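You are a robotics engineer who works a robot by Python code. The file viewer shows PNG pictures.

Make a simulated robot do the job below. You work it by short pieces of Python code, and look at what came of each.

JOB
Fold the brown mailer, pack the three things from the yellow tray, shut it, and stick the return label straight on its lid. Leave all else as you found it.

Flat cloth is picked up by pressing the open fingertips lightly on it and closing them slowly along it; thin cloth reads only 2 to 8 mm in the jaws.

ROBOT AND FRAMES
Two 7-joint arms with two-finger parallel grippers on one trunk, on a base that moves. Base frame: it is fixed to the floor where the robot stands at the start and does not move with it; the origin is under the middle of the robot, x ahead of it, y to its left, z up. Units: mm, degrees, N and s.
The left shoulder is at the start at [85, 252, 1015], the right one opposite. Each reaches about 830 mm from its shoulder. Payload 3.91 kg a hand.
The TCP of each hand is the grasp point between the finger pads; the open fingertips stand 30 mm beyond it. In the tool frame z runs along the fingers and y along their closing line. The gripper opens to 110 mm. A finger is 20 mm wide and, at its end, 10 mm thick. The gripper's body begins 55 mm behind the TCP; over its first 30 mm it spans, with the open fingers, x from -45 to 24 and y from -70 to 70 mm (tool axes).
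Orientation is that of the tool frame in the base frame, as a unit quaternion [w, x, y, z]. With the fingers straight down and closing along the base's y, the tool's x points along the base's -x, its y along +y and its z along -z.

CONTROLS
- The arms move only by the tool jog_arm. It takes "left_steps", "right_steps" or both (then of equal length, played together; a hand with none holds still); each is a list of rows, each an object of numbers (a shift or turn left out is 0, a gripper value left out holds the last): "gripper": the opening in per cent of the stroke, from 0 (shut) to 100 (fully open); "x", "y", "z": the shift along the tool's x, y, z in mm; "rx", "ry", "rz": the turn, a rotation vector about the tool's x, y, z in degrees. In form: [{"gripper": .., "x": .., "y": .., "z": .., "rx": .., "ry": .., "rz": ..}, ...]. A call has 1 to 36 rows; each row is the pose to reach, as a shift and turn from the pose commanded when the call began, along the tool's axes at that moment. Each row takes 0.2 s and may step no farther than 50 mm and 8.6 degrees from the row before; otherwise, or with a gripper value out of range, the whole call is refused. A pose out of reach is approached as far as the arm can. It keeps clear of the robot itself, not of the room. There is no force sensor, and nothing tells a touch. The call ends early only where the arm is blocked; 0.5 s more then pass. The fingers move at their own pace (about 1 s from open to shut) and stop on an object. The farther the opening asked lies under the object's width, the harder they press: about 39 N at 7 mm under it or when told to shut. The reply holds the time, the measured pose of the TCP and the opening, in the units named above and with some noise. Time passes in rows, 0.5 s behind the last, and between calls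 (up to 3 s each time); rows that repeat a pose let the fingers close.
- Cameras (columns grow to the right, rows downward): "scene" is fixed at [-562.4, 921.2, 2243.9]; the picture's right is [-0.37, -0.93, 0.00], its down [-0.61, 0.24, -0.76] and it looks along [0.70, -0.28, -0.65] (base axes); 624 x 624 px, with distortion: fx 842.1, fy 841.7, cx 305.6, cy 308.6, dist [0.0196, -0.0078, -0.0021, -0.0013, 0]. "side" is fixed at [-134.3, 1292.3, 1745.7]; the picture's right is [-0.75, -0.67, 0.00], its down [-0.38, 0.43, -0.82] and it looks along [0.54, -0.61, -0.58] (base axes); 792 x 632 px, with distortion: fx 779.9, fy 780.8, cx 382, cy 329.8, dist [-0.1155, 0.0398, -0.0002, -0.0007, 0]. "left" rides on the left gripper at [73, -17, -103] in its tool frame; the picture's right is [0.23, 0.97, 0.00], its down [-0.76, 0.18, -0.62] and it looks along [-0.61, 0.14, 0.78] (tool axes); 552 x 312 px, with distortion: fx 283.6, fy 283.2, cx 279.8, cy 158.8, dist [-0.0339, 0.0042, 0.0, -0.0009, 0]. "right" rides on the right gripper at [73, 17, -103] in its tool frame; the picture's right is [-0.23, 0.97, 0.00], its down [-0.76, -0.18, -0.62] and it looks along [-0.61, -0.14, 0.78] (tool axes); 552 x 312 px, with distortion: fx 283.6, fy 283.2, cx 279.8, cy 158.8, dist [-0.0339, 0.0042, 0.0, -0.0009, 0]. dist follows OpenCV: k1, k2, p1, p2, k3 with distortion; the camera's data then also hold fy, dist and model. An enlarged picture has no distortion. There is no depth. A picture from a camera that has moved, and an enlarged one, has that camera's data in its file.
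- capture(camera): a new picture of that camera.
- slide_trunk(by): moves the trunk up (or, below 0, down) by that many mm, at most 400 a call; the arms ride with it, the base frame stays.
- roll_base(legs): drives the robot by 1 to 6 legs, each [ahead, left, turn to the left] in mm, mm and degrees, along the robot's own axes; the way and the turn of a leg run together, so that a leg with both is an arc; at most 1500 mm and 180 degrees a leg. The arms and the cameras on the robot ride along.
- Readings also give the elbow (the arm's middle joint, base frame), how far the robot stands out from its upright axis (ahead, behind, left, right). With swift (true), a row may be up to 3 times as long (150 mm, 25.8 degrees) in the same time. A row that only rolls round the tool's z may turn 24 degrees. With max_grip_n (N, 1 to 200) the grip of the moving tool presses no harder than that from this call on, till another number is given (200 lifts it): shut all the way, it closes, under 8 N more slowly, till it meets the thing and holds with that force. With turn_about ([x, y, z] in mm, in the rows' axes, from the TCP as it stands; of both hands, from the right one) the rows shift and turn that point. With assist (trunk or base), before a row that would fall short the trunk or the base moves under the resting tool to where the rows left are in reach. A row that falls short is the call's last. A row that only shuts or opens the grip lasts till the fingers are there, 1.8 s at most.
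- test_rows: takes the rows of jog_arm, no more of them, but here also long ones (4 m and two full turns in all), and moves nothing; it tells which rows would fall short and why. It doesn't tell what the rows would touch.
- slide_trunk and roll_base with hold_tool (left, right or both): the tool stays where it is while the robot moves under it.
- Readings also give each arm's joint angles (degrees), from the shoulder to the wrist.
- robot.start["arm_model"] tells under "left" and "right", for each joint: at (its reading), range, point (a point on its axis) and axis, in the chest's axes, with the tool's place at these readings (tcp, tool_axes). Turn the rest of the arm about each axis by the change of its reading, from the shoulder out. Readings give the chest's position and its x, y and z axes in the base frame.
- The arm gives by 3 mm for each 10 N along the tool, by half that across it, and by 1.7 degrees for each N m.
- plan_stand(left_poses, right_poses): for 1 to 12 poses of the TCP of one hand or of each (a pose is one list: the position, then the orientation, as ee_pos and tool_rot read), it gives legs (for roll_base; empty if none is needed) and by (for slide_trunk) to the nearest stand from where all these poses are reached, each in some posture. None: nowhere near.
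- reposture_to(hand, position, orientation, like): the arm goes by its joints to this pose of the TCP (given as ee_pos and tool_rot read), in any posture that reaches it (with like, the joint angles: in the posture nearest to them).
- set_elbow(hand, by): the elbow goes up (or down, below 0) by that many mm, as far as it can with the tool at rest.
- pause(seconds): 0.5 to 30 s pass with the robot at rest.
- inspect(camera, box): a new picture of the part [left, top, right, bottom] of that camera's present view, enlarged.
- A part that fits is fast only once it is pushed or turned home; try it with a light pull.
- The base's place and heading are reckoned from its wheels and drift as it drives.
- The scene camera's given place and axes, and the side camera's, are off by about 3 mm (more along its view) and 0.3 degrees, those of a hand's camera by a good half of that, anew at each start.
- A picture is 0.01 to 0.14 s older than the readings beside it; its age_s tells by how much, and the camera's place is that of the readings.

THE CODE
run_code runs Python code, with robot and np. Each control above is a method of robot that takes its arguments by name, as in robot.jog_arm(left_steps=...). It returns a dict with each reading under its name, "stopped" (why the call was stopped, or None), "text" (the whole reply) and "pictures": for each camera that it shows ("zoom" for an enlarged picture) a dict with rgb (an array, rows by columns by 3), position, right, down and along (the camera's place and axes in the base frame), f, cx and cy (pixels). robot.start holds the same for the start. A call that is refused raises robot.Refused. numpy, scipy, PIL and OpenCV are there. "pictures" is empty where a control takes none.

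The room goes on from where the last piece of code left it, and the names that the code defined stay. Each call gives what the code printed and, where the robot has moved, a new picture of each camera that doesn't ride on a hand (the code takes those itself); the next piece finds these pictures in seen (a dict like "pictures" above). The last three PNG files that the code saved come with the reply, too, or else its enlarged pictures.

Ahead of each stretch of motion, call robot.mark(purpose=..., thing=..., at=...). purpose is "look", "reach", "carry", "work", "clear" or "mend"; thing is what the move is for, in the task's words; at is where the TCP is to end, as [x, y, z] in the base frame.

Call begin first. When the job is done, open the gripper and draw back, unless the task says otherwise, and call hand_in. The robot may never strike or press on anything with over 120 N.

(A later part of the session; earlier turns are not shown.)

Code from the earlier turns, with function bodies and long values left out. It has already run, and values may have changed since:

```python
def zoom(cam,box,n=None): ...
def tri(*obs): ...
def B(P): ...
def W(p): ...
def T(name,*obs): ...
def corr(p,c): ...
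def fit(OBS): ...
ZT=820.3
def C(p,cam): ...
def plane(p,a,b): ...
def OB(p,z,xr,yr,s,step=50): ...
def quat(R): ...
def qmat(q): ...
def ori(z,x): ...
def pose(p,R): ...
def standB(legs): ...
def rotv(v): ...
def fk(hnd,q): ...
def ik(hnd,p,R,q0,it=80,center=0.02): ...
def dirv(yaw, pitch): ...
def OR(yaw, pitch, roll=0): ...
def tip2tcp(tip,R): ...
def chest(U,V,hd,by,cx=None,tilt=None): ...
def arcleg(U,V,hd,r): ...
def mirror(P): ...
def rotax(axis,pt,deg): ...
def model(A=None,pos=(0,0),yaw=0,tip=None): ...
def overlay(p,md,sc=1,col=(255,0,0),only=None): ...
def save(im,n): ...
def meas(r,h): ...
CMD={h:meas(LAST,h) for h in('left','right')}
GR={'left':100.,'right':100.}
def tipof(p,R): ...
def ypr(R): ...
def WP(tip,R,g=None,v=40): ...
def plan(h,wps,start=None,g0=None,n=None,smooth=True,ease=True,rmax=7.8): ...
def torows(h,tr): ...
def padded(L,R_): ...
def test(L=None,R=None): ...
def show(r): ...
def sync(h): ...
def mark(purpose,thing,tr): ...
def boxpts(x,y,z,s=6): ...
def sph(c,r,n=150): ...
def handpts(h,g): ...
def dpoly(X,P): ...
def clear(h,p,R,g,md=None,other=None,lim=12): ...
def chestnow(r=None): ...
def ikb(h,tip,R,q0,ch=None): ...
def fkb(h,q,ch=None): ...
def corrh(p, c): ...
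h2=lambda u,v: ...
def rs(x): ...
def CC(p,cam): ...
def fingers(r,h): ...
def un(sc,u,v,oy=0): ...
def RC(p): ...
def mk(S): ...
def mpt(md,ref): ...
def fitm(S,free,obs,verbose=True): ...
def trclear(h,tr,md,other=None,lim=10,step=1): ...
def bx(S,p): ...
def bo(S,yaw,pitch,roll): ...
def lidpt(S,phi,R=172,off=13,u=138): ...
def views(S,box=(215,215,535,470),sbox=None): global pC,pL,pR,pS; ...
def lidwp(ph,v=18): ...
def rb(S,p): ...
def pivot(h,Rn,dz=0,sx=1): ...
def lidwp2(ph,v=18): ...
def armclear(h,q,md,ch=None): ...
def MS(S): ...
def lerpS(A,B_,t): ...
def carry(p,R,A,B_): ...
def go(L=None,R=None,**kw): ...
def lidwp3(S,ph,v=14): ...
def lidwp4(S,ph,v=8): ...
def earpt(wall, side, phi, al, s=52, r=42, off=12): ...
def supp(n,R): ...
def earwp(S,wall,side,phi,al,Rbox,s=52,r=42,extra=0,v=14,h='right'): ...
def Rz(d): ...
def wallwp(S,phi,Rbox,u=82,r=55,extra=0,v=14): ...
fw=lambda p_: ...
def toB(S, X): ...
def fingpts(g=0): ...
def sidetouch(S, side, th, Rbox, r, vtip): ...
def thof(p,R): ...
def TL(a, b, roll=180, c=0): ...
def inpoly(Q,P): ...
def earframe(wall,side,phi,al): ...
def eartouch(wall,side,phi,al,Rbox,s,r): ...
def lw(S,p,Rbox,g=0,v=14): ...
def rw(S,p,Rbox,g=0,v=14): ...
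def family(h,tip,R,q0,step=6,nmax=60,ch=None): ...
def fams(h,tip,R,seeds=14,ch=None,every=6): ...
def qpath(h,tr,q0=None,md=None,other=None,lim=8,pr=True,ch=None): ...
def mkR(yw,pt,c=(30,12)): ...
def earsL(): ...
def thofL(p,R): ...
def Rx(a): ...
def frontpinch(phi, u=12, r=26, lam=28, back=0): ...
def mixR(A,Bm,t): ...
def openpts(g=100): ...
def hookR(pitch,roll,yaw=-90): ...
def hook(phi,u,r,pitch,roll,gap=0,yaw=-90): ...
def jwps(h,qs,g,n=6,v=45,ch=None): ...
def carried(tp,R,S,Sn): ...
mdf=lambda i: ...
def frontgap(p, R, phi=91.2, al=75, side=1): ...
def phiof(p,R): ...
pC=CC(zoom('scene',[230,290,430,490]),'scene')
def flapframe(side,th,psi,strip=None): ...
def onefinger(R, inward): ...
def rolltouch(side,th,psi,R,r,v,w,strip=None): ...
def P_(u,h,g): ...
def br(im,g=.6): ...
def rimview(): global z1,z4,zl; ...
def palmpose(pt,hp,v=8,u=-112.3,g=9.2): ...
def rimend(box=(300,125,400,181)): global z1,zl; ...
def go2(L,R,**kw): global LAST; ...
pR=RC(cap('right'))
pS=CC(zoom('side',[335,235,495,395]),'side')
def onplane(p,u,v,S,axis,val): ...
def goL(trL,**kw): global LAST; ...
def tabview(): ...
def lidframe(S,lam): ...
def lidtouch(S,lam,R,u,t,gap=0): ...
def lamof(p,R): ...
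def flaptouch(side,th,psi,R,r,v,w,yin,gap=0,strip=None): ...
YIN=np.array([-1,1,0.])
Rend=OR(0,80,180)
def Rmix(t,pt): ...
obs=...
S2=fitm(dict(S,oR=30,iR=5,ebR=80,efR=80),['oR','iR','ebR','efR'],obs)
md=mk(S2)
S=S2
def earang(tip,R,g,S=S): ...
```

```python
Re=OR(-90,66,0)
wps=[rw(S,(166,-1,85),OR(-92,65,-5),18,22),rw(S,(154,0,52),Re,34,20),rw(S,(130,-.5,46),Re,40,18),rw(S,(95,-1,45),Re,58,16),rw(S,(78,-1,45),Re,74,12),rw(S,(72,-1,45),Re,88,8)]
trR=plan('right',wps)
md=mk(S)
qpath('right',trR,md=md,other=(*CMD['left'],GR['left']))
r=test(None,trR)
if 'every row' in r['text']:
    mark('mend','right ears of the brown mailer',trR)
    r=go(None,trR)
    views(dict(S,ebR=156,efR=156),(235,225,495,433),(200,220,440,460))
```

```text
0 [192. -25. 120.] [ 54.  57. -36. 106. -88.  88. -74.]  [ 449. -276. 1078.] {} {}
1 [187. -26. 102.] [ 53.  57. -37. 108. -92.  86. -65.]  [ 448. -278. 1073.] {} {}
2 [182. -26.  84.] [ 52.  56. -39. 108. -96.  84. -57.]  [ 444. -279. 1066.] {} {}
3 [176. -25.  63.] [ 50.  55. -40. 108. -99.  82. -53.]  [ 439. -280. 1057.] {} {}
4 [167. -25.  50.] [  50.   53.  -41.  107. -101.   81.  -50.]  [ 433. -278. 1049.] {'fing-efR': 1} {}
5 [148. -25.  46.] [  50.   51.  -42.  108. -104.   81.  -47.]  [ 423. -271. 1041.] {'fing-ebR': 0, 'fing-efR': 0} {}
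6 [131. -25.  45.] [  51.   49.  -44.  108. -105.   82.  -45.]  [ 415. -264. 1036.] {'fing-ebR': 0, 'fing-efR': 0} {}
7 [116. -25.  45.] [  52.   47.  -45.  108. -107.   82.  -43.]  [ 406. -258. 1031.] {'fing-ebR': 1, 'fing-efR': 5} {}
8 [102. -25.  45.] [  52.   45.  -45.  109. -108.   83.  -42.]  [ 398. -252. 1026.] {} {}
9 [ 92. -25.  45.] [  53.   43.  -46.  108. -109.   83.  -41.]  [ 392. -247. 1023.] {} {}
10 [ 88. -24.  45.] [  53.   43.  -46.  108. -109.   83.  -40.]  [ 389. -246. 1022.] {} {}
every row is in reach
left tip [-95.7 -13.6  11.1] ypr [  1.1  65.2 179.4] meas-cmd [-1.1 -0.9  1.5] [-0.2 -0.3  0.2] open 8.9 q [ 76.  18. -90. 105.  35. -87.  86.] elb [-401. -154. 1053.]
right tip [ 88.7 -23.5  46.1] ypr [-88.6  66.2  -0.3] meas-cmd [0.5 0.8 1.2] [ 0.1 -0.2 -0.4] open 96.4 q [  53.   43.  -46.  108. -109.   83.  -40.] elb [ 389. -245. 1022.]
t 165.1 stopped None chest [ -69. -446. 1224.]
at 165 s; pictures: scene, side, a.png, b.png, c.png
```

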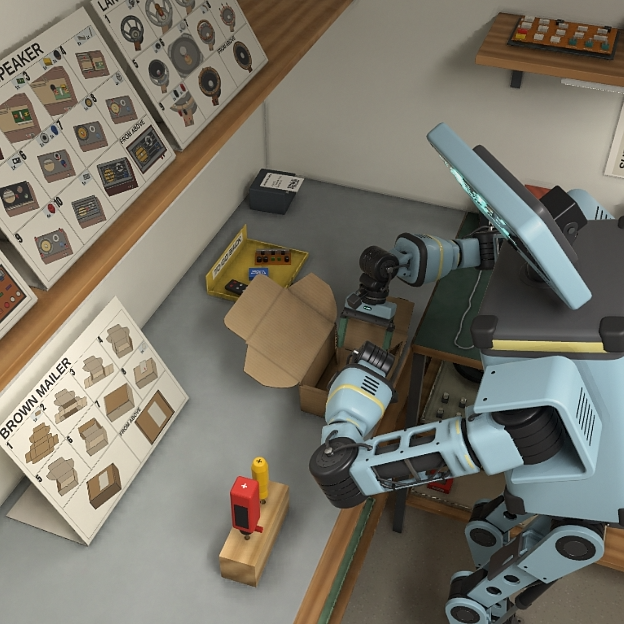

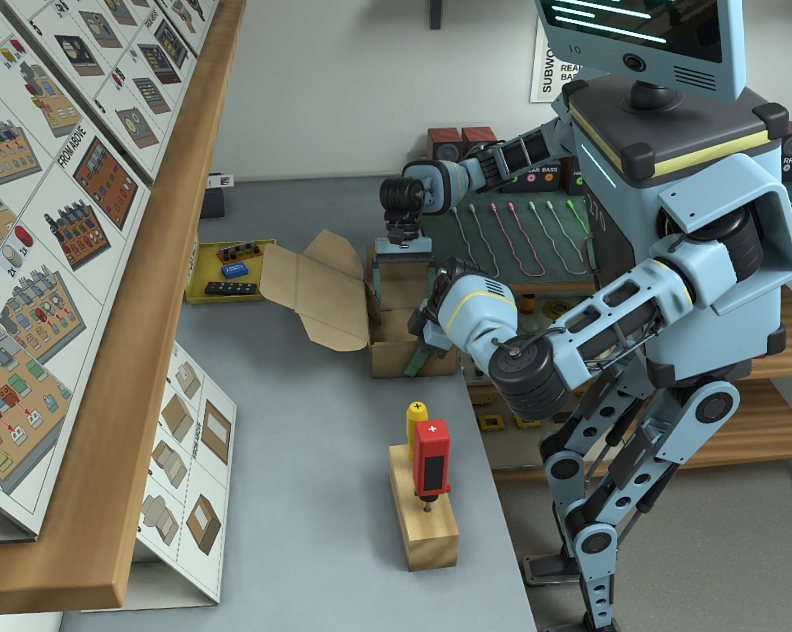

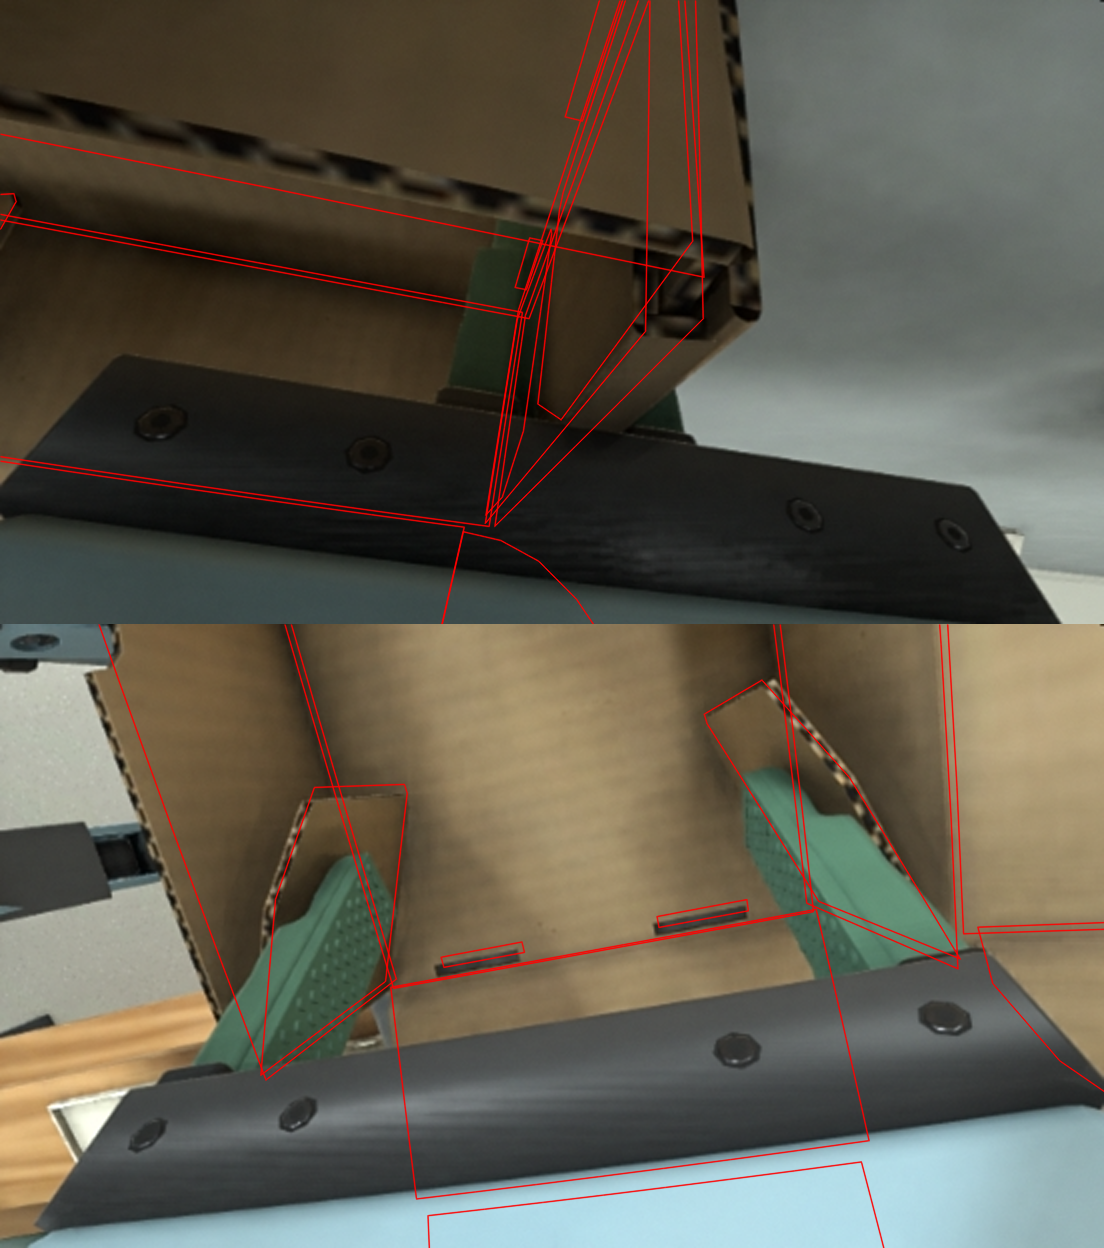

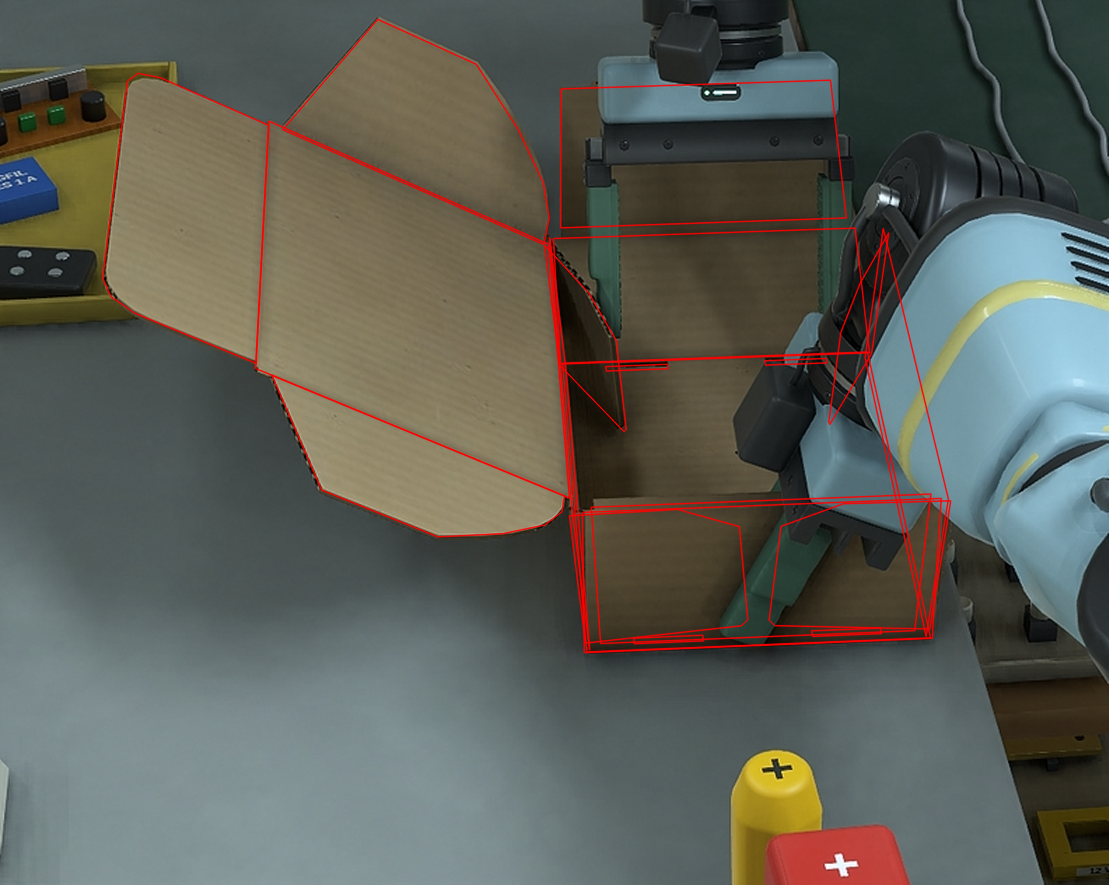

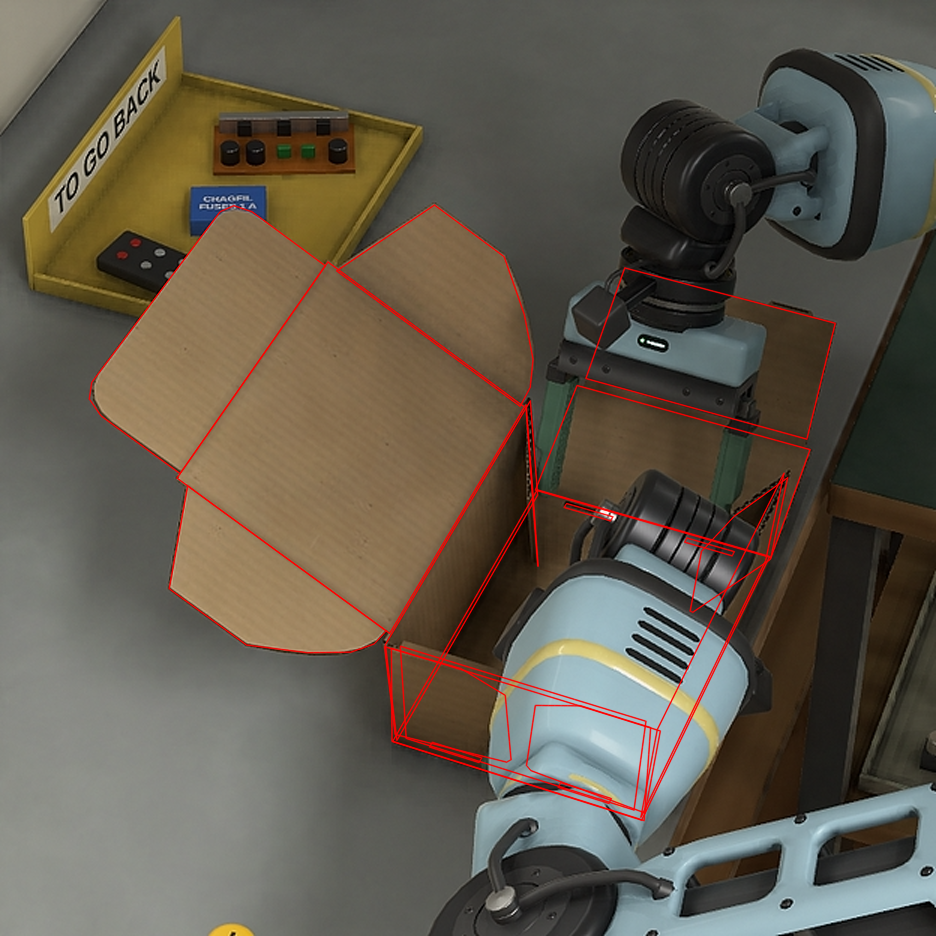

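```python
R38=OR(-90,36,0); R42=OR(-90,42,0)
seq=[(23,19,R38,42,0),(35,22,R38,41,0),(48,26,OR(-90,38,0),41,0),(60,30,R42,41,0),(72,34,mixR(R42,Rend,.18),42,0),(82,39,mixR(R42,Rend,.36),43,4),(89,46,mixR(R42,Rend,.55),45,14),(90,56,mixR(R42,Rend,.72),47,30),(90,68,mixR(R42,Rend,.88),49,48),(90,82,Rend,51,62)]
wroll=[]
for th,psi,R,r_,w in seq:
    tip,pad,info=flaptouch(1,th,psi,R,r_,0,w,YIN); print(th,psi,np.round(ypr(R)),tip.round(),pad.round(),info,round(np.hypot(pad[0]-116,pad[2]-1.5)))
    wroll.append(rw(S,tip,R,w/1.1,16 if w<10 else 12))
pre=[rw(S,(95,-1,60),OR(-90,63,0),52,18),rw(S,(140,0,92),OR(-90,55,0),15,30),rw(S,(225,0,110),OR(-90,42,0),0,34),rw(S,(266,0,97),R38,0,22),rw(S,(266,0,72),R38,0,18),rw(S,(246,0,54),R38,0,16)]
trR=plan('right',pre+wroll)
qpath('right',trR,md=mk(dict(S,ebR=88,efR=88)),other=(*CMD['left'],GR['left']))
r=test(None,trR)
```

```text
23 19 [-90.  36.   0.] [231.   0.  55.] [231.   0.  55.] (44, 0, 'in') 127
35 22 [-90.  36.   0.] [215.   0.  80.] [215.   0.  80.] (45, 0, 'in') 126
48 26 [-90.  38.   0.] [191.   0. 102.] [191.   0. 102.] (47, -8, 'OUT') 125
60 30 [-90.  42.   0.] [164.   0. 116.] [164.   0. 116.] (49, -8, 'OUT') 124
72 34 [-97.  51. -11.] [136.   0. 124.] [136.   0. 124.] (52, 7, 'in') 124
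82 39 [-102.   60.  -23.] [111.  -2. 125.] [110.   0. 125.] (55, 3, 'in') 124
89 46 [-103.   70.  -38.] [ 93.  -4. 120.] [ 88.   0. 121.] (58, -1, 'in') 123
90 56 [-93.  79. -63.] [ 91.  -6. 113.] [ 77.   0. 116.] (59, -5, 'in') 121
90 68 [ -40.   84. -130.] [ 92.  -4. 105.] [ 69.   0. 107.] (60, -8, 'in') 116
90 82 [  0.  80. 180.] [93.  0. 94.] [62.  0. 94.] (60, -10, 'in') 108
0 [ 94. -25.  48.] [  53.   44.  -46.  109. -108.   82.  -41.]  [ 395. -249. 1025.] {} {}
1 [108. -25.  58.] [  52.   47.  -43.  109. -104.   82.  -43.]  [ 407. -257. 1032.] {'fing-ebR': 3, 'fing-efR': 3} {}
2 [129. -25.  74.] [ 50.  51. -40. 109. -98.  80. -47.]  [ 424. -270. 1042.] {'fing-ebR': 1, 'fing-efR': 1} {}
3 [154. -24.  91.] [ 48.  55. -35. 108. -91.  78. -53.]  [ 441. -286. 1054.] {} {}
4 [184. -25. 101.] [ 44.  59. -31. 105. -83.  77. -61.]  [ 456. -304. 1065.] {} {}
5 [218. -25. 108.] [ 41.  62. -27. 100. -74.  77. -69.]  [ 467. -320. 1075.] {} {}
6 [246. -25. 110.] [ 38.  63. -24.  95. -68.  78. -77.]  [ 472. -330. 1078.] {} {}
7 [271. -26. 105.] [ 36.  64. -22.  90. -64.  81. -83.]  [ 474. -335. 1078.] {} {}
8 [282. -26.  96.] [ 35.  63. -21.  86. -62.  82. -88.]  [ 471. -335. 1073.] {} {}
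9 [282. -26.  77.] [ 35.  61. -22.  84. -63.  82. -90.]  [ 467. -334. 1065.] {} {}
10 [277. -26.  62.] [ 34.  60. -23.  83. -64.  81. -91.]  [ 462. -333. 1057.] {} {}
11 [263. -26.  54.] [ 34.  59. -24.  84. -65.  79. -90.]  [ 458. -332. 1051.] {} {}
12 [247. -25.  55.] [ 34.  58. -24.  86. -66.  78. -88.]  [ 456. -332. 1048.] {'fing-iR': 0} {}
13 [238. -25.  67.] [ 34.  59. -24.  89. -66.  77. -85.]  [ 458. -331. 1051.] {'fing-iR': 1} {}
14 [229. -25.  82.] [ 35.  59. -24.  92. -66.  76. -82.]  [ 460. -330. 1055.] {} {}
15 [218. -25.  93.] [ 36.  60. -24.  95. -67.  76. -79.]  [ 461. -328. 1058.] {} {}
16 [206. -25. 102.] [ 37.  60. -25.  97. -69.  75. -75.]  [ 461. -325. 1060.] {} {}
17 [193. -25. 110.] [ 39.  60. -26. 100. -71.  75. -71.]  [ 460. -319. 1062.] {} {}
18 [180. -25. 116.] [ 42.  59. -28. 103. -74.  74. -66.]  [ 458. -312. 1063.] {} {}
19 [168. -24. 120.] [ 46.  57. -30. 104. -77.  78. -68.]  [ 451. -297. 1062.] {} {}
20 [157. -24. 124.] [ 50.  55. -33. 105. -81.  81. -70.]  [ 443. -282. 1061.] {} {}
21 [146. -24. 124.] [ 53.  53. -35. 106. -84.  85. -73.]  [ 434. -267. 1060.] {} {}
22 [135. -25. 125.] [ 56.  51. -38. 107. -88.  87. -75.]  [ 425. -253. 1060.] {} {}
23 [126. -26. 125.] [ 59.  49. -41. 108. -91.  90. -78.]  [ 416. -241. 1061.] {} {}
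24 [117. -27. 123.] [ 61.  47. -43. 109. -95.  92. -81.]  [ 407. -229. 1061.] {} {}
25 [110. -28. 121.] [ 63.  45. -46. 110. -98.  94. -84.]  [ 399. -220. 1062.] {} {}
26 [108. -29. 118.] [  65.   44.  -48.  111. -101.   96.  -88.]  [ 394. -213. 1064.] {} {}
27 [107. -30. 115.] [  66.   44.  -51.  113. -105.   98.  -92.]  [ 391. -207. 1066.] {} {}
28 [107. -30. 112.] [  67.   43.  -53.  114. -108.   99.  -96.]  [ 387. -203. 1068.] {} {}
29 [108. -29. 109.] [  69.   43.  -56.  116. -112.   99. -101.]  [ 385. -200. 1070.] {} {}
30 [108. -28. 104.] [  69.   43.  -58.  117. -116.  100. -105.]  [ 383. -197. 1072.] {} {}
31 [109. -25.  98.] [  70.   42.  -61.  119. -120.  100. -110.]  [ 382. -195. 1073.] {} {}
32 [109. -24.  94.] [  70.   42.  -63.  119. -122.  100. -112.]  [ 381. -194. 1073.] {} {}
every row is in reach
at 165 s; pictures: scene, side
```

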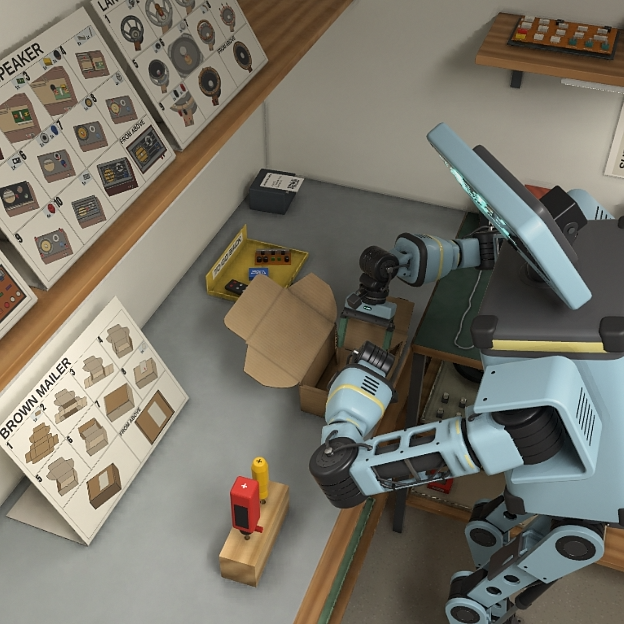

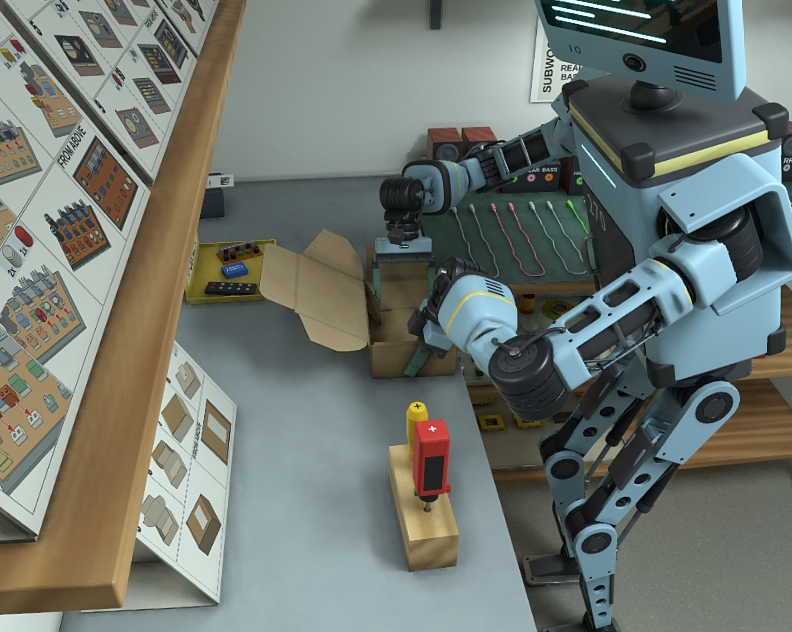

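```python
trA=plan('right',pre+[rw(S,(235,0,53),R38,0,12)])
mark('reach','right side wall of the brown mailer',trA)
r=go(None,trA)
S.update(ebR=88,efR=88)
views(S,(235,225,495,433),(200,220,440,460))
```

```text
left tip [-95.2 -13.8  11. ] ypr [  0.8  65.2 179.8] meas-cmd [-0.5 -1.   1.4] [-0.2 -0.1  0.1] open 8.9 q [ 76.  18. -90. 104.  35. -86.  86.] elb [-401. -154. 1053.]
right tip [248.8 -25.2  53.5] ypr [-89.1  36.3  -0.1] meas-cmd [-2.5  0.2  0.7] [ 0.1 -0.3 -0.2] open 0.0 q [ 33.  57. -22.  86. -67.  79. -88.] elb [ 452. -331. 1044.]
t 168.4 stopped None chest [ -69. -446. 1225.]
at 168 s; pictures: scene, side, a.png, b.png, c.png
```

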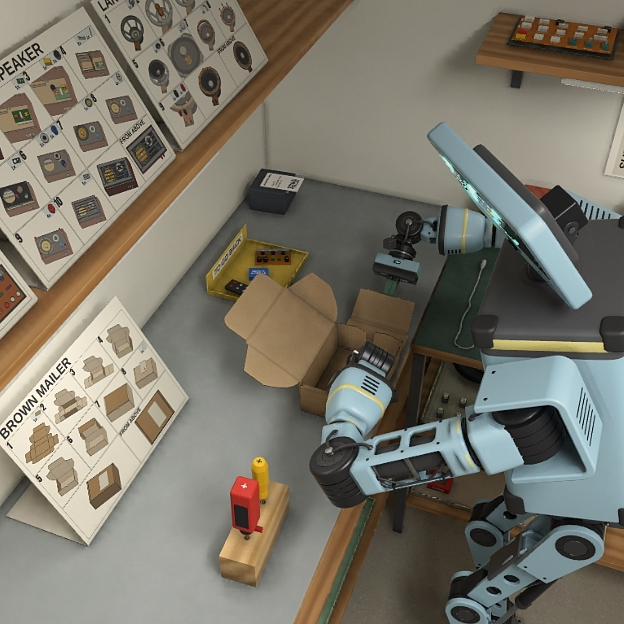

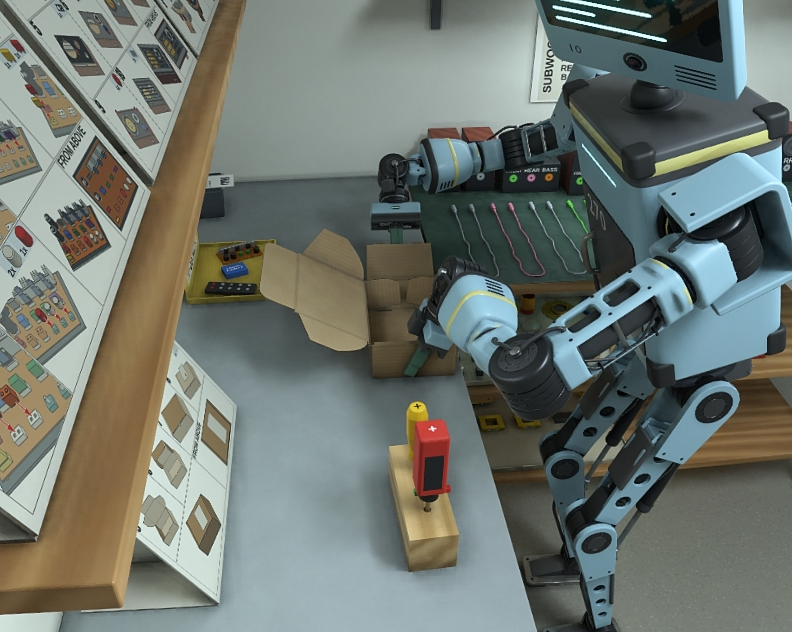

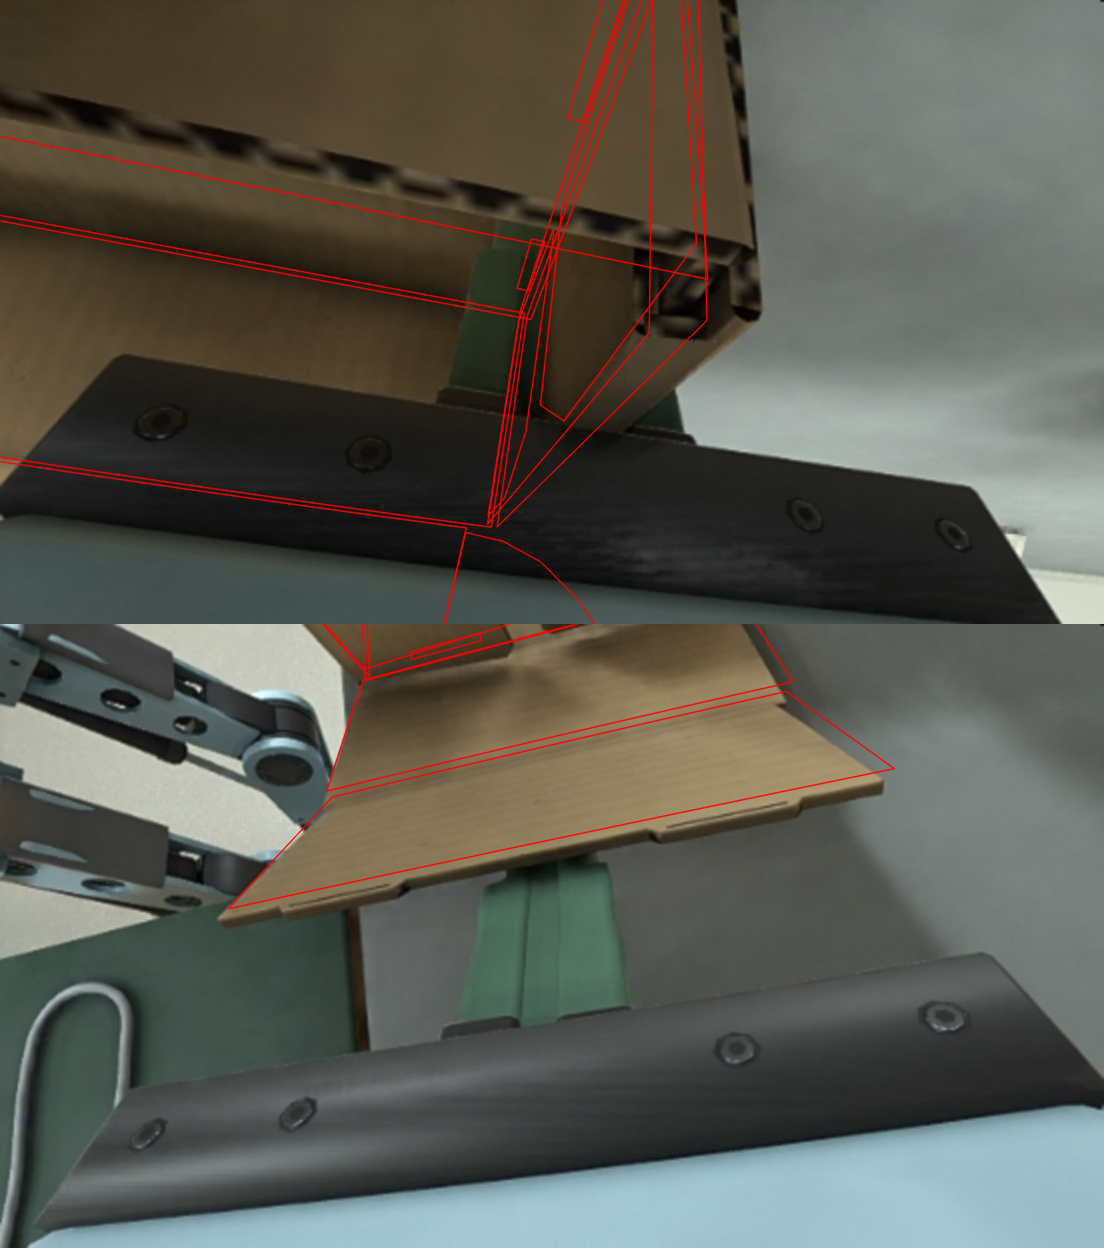

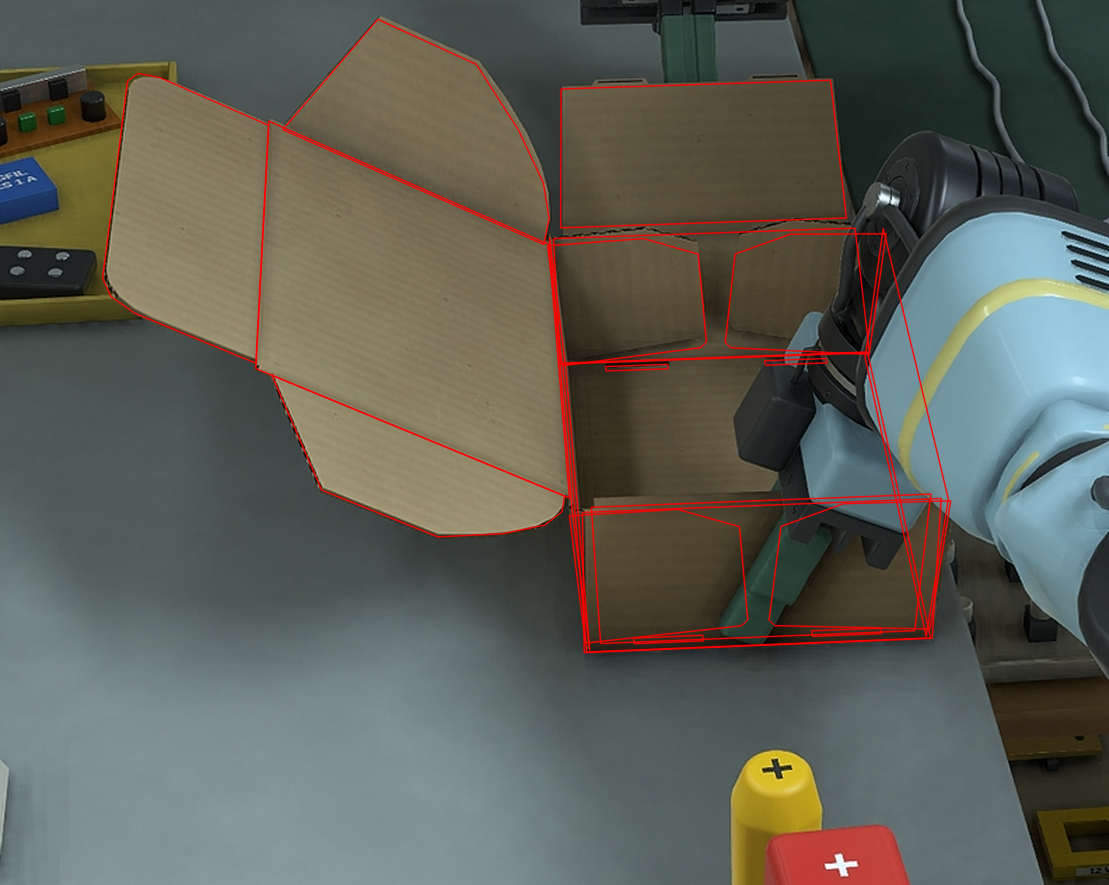

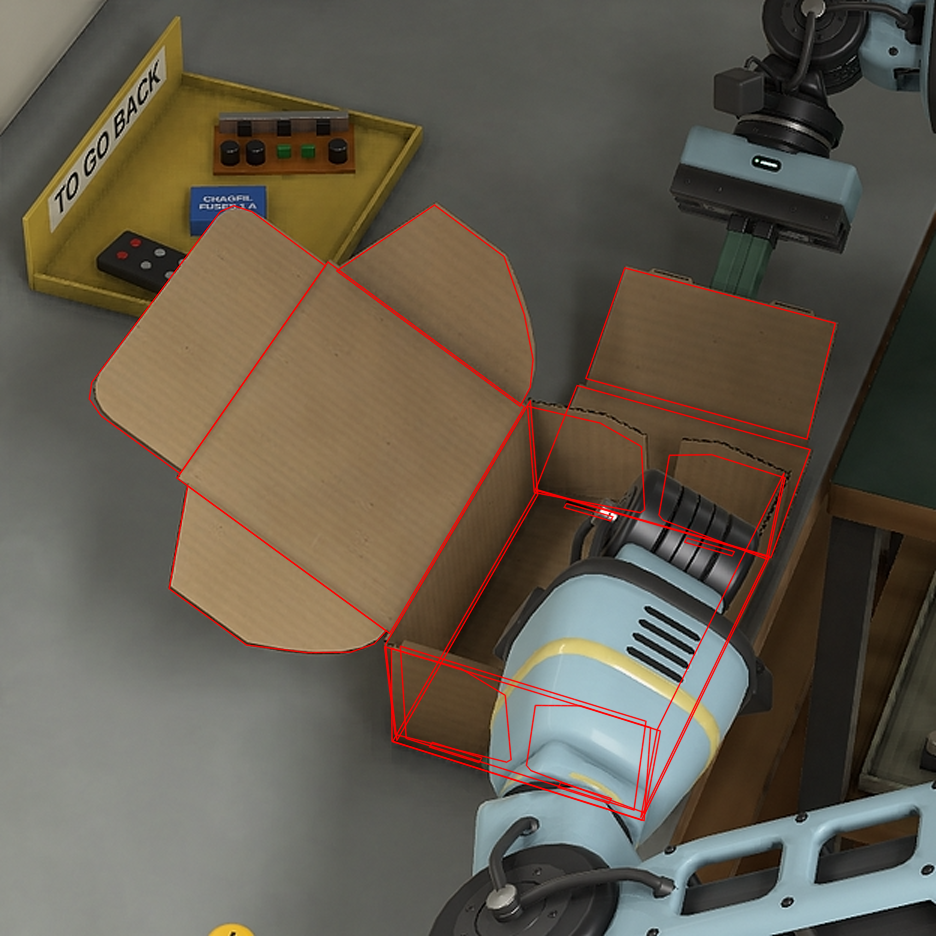

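```python
pZ=CC(zoom('side',[360,265,440,329]),'side')
pY=CC(zoom('scene',[325,310,415,400]),'scene')
obs=[(pS,un(1.4,697,241),('ebR',3)),(pS,un(1.4,740,233),('efR',3)),(pC,un(1.5,646,435),('ebR',3)),(pC,un(1.5,681,439),('efR',3))]
S2=fitm(S,['ebR','efR','f'],obs)
md=mk(S2)
save(overlay(pZ,md,1.4),'b.png'); save(overlay(pY,md,1.5),'c.png')
for k in('oR','iR','ebR','efR'): print(k,(toB(S2,md[k]-[0,0,ZT])).round())
```

```text
{'U': 19.2, 'V': -21.6, 'yaw': -0.7, 'tip': 0, 'b': 84.9, 'l': -55.6, 'dR': 49.9, 'dL': 0.3, 'ebR': 79.5, 'f': 83.7, 'efR': 76.5, 'oR': 22.8, 'ebL': 90, 'efL': 90, 'oL': 90, 'iL': 180, 'iR': 18.6} [1.5 0.8 0.4 1. ]
oR [[115. -78.   3.]
 [187. -78.  33.]
 [187.  78.  33.]
 [115.  78.   3.]]
iR [[192. -74.  36.]
 [249. -70.  86.]
 [249.  70.  86.]
 [192.  74.  36.]]
ebR [[112.  77.   5.]
 [124.   8.  11.]
 [125.   6.  14.]
 [125.  10.  66.]
 [120.  37.  76.]
 [112.  83.  75.]]
efR [[112. -77.   5.]
 [128.  -9.  12.]
 [129.  -7.  15.]
 [129. -12.  67.]
 [123. -39.  77.]
 [112. -85.  75.]]
at 168 s; pictures: b.png, c.png
```

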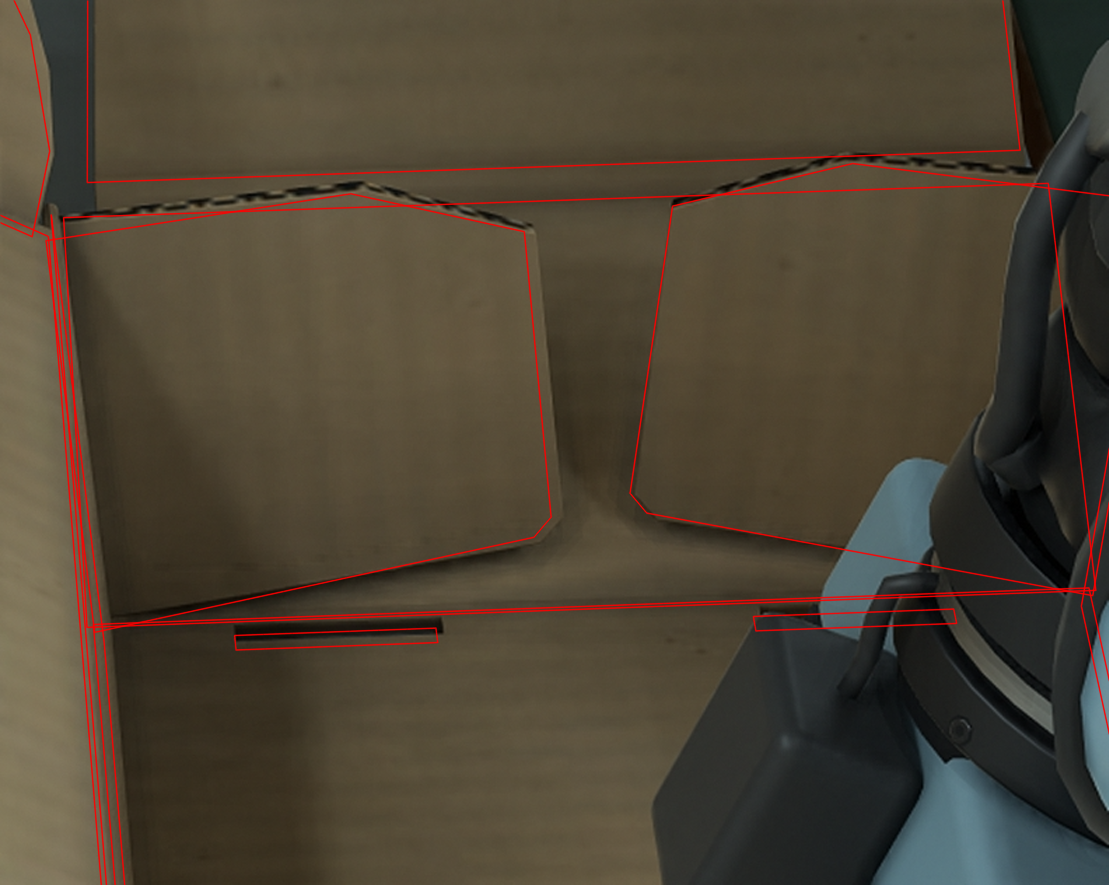

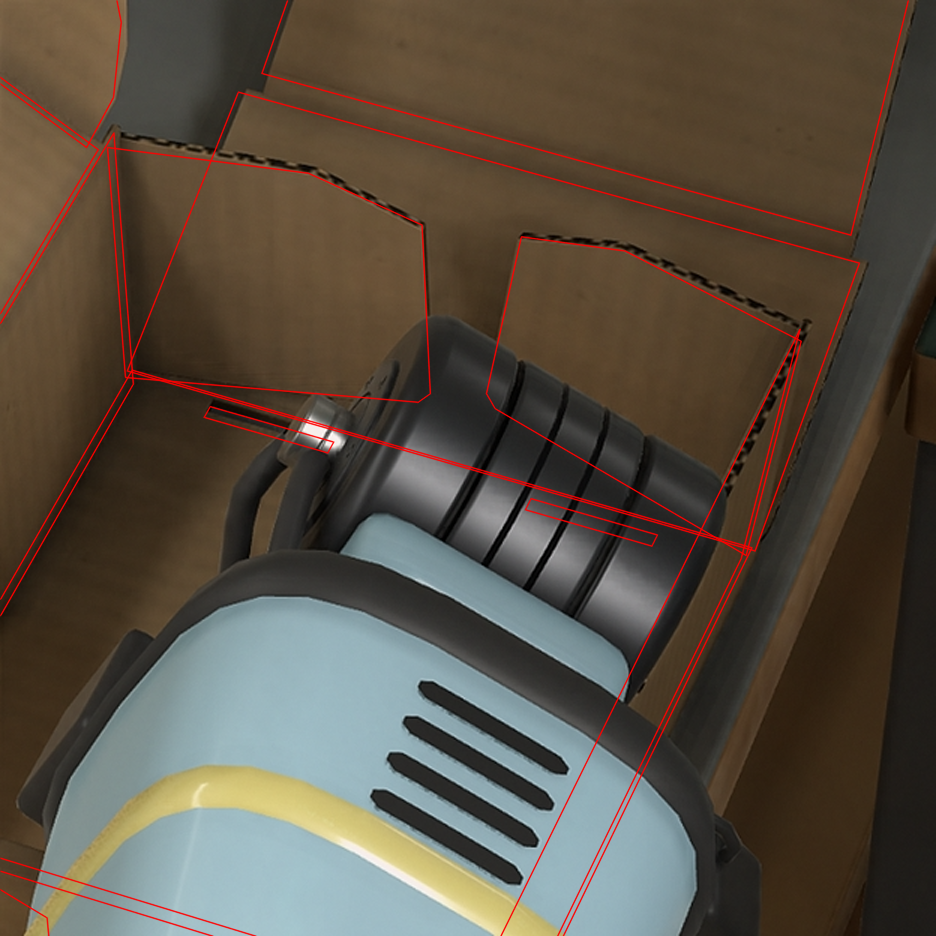

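```python
S=S2
seq=[(23,19,R38,27,0),(34,24,R38,22,0),(47,28,OR(-90,38,0),24,0),(60,30,R42,29,0),(72,32,mixR(R42,Rend,.15),34,0),(80,35,mixR(R42,Rend,.3),38,0)]
wr=[]
for th,psi,R,r_,w in seq:
    tip,pad,info=flaptouch(1,th,psi,R,r_,0,w,YIN); print(th,psi,np.round(ypr(R)),tip.round(),info)
    wr.append(rw(S,tip,R,w/1.1,13))
trR=plan('right',wr)
r=test(None,trR)
if 'every row' in r['text']:
    mark('work','right side wall of the brown mailer',trR)
    r=go(None,trR)
    S.update(oR=80,iR=35,ebR=88,efR=88)
    views(S,(235,225,495,433),(200,220,440,460))
```

```text
23 19 [-90.  36.   0.] [220.   0.  45.] (29, 0, 'in')
34 24 [-90.  36.   0.] [205.   0.  63.] (26, -8, 'OUT')
47 28 [-90.  38.   0.] [186.   0.  85.] (31, -8, 'OUT')
60 30 [-90.  42.   0.] [164.   0. 104.] (37, -8, 'OUT')
72 32 [-96.  49.  -9.] [139.   0. 117.] (44, 7, 'in')
80 35 [-100.   57.  -19.] [120.   0. 122.] (49, 4, 'in')
every row is in reach
left tip [-95.2 -13.8  10.9] ypr [  1.4  65.5 179.1] meas-cmd [-0.6 -1.   1.4] [-0.5 -0.4  0.1] open 8.9 q [ 76.  18. -90. 104.  35. -86.  86.] elb [-401. -154. 1053.]
right tip [134.8 -22.1 121.1] ypr [-99.2  56.9 -18.6] meas-cmd [-1.   1.9 -0.9] [-0.  -0.2 -0.5] open 0.0 q [ 56.  50. -37. 106. -89.  88. -76.] elb [ 423. -252. 1056.]
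t 171.6 stopped None chest [ -69. -446. 1225.]
at 172 s; pictures: scene, side, a.png, b.png, c.png
```

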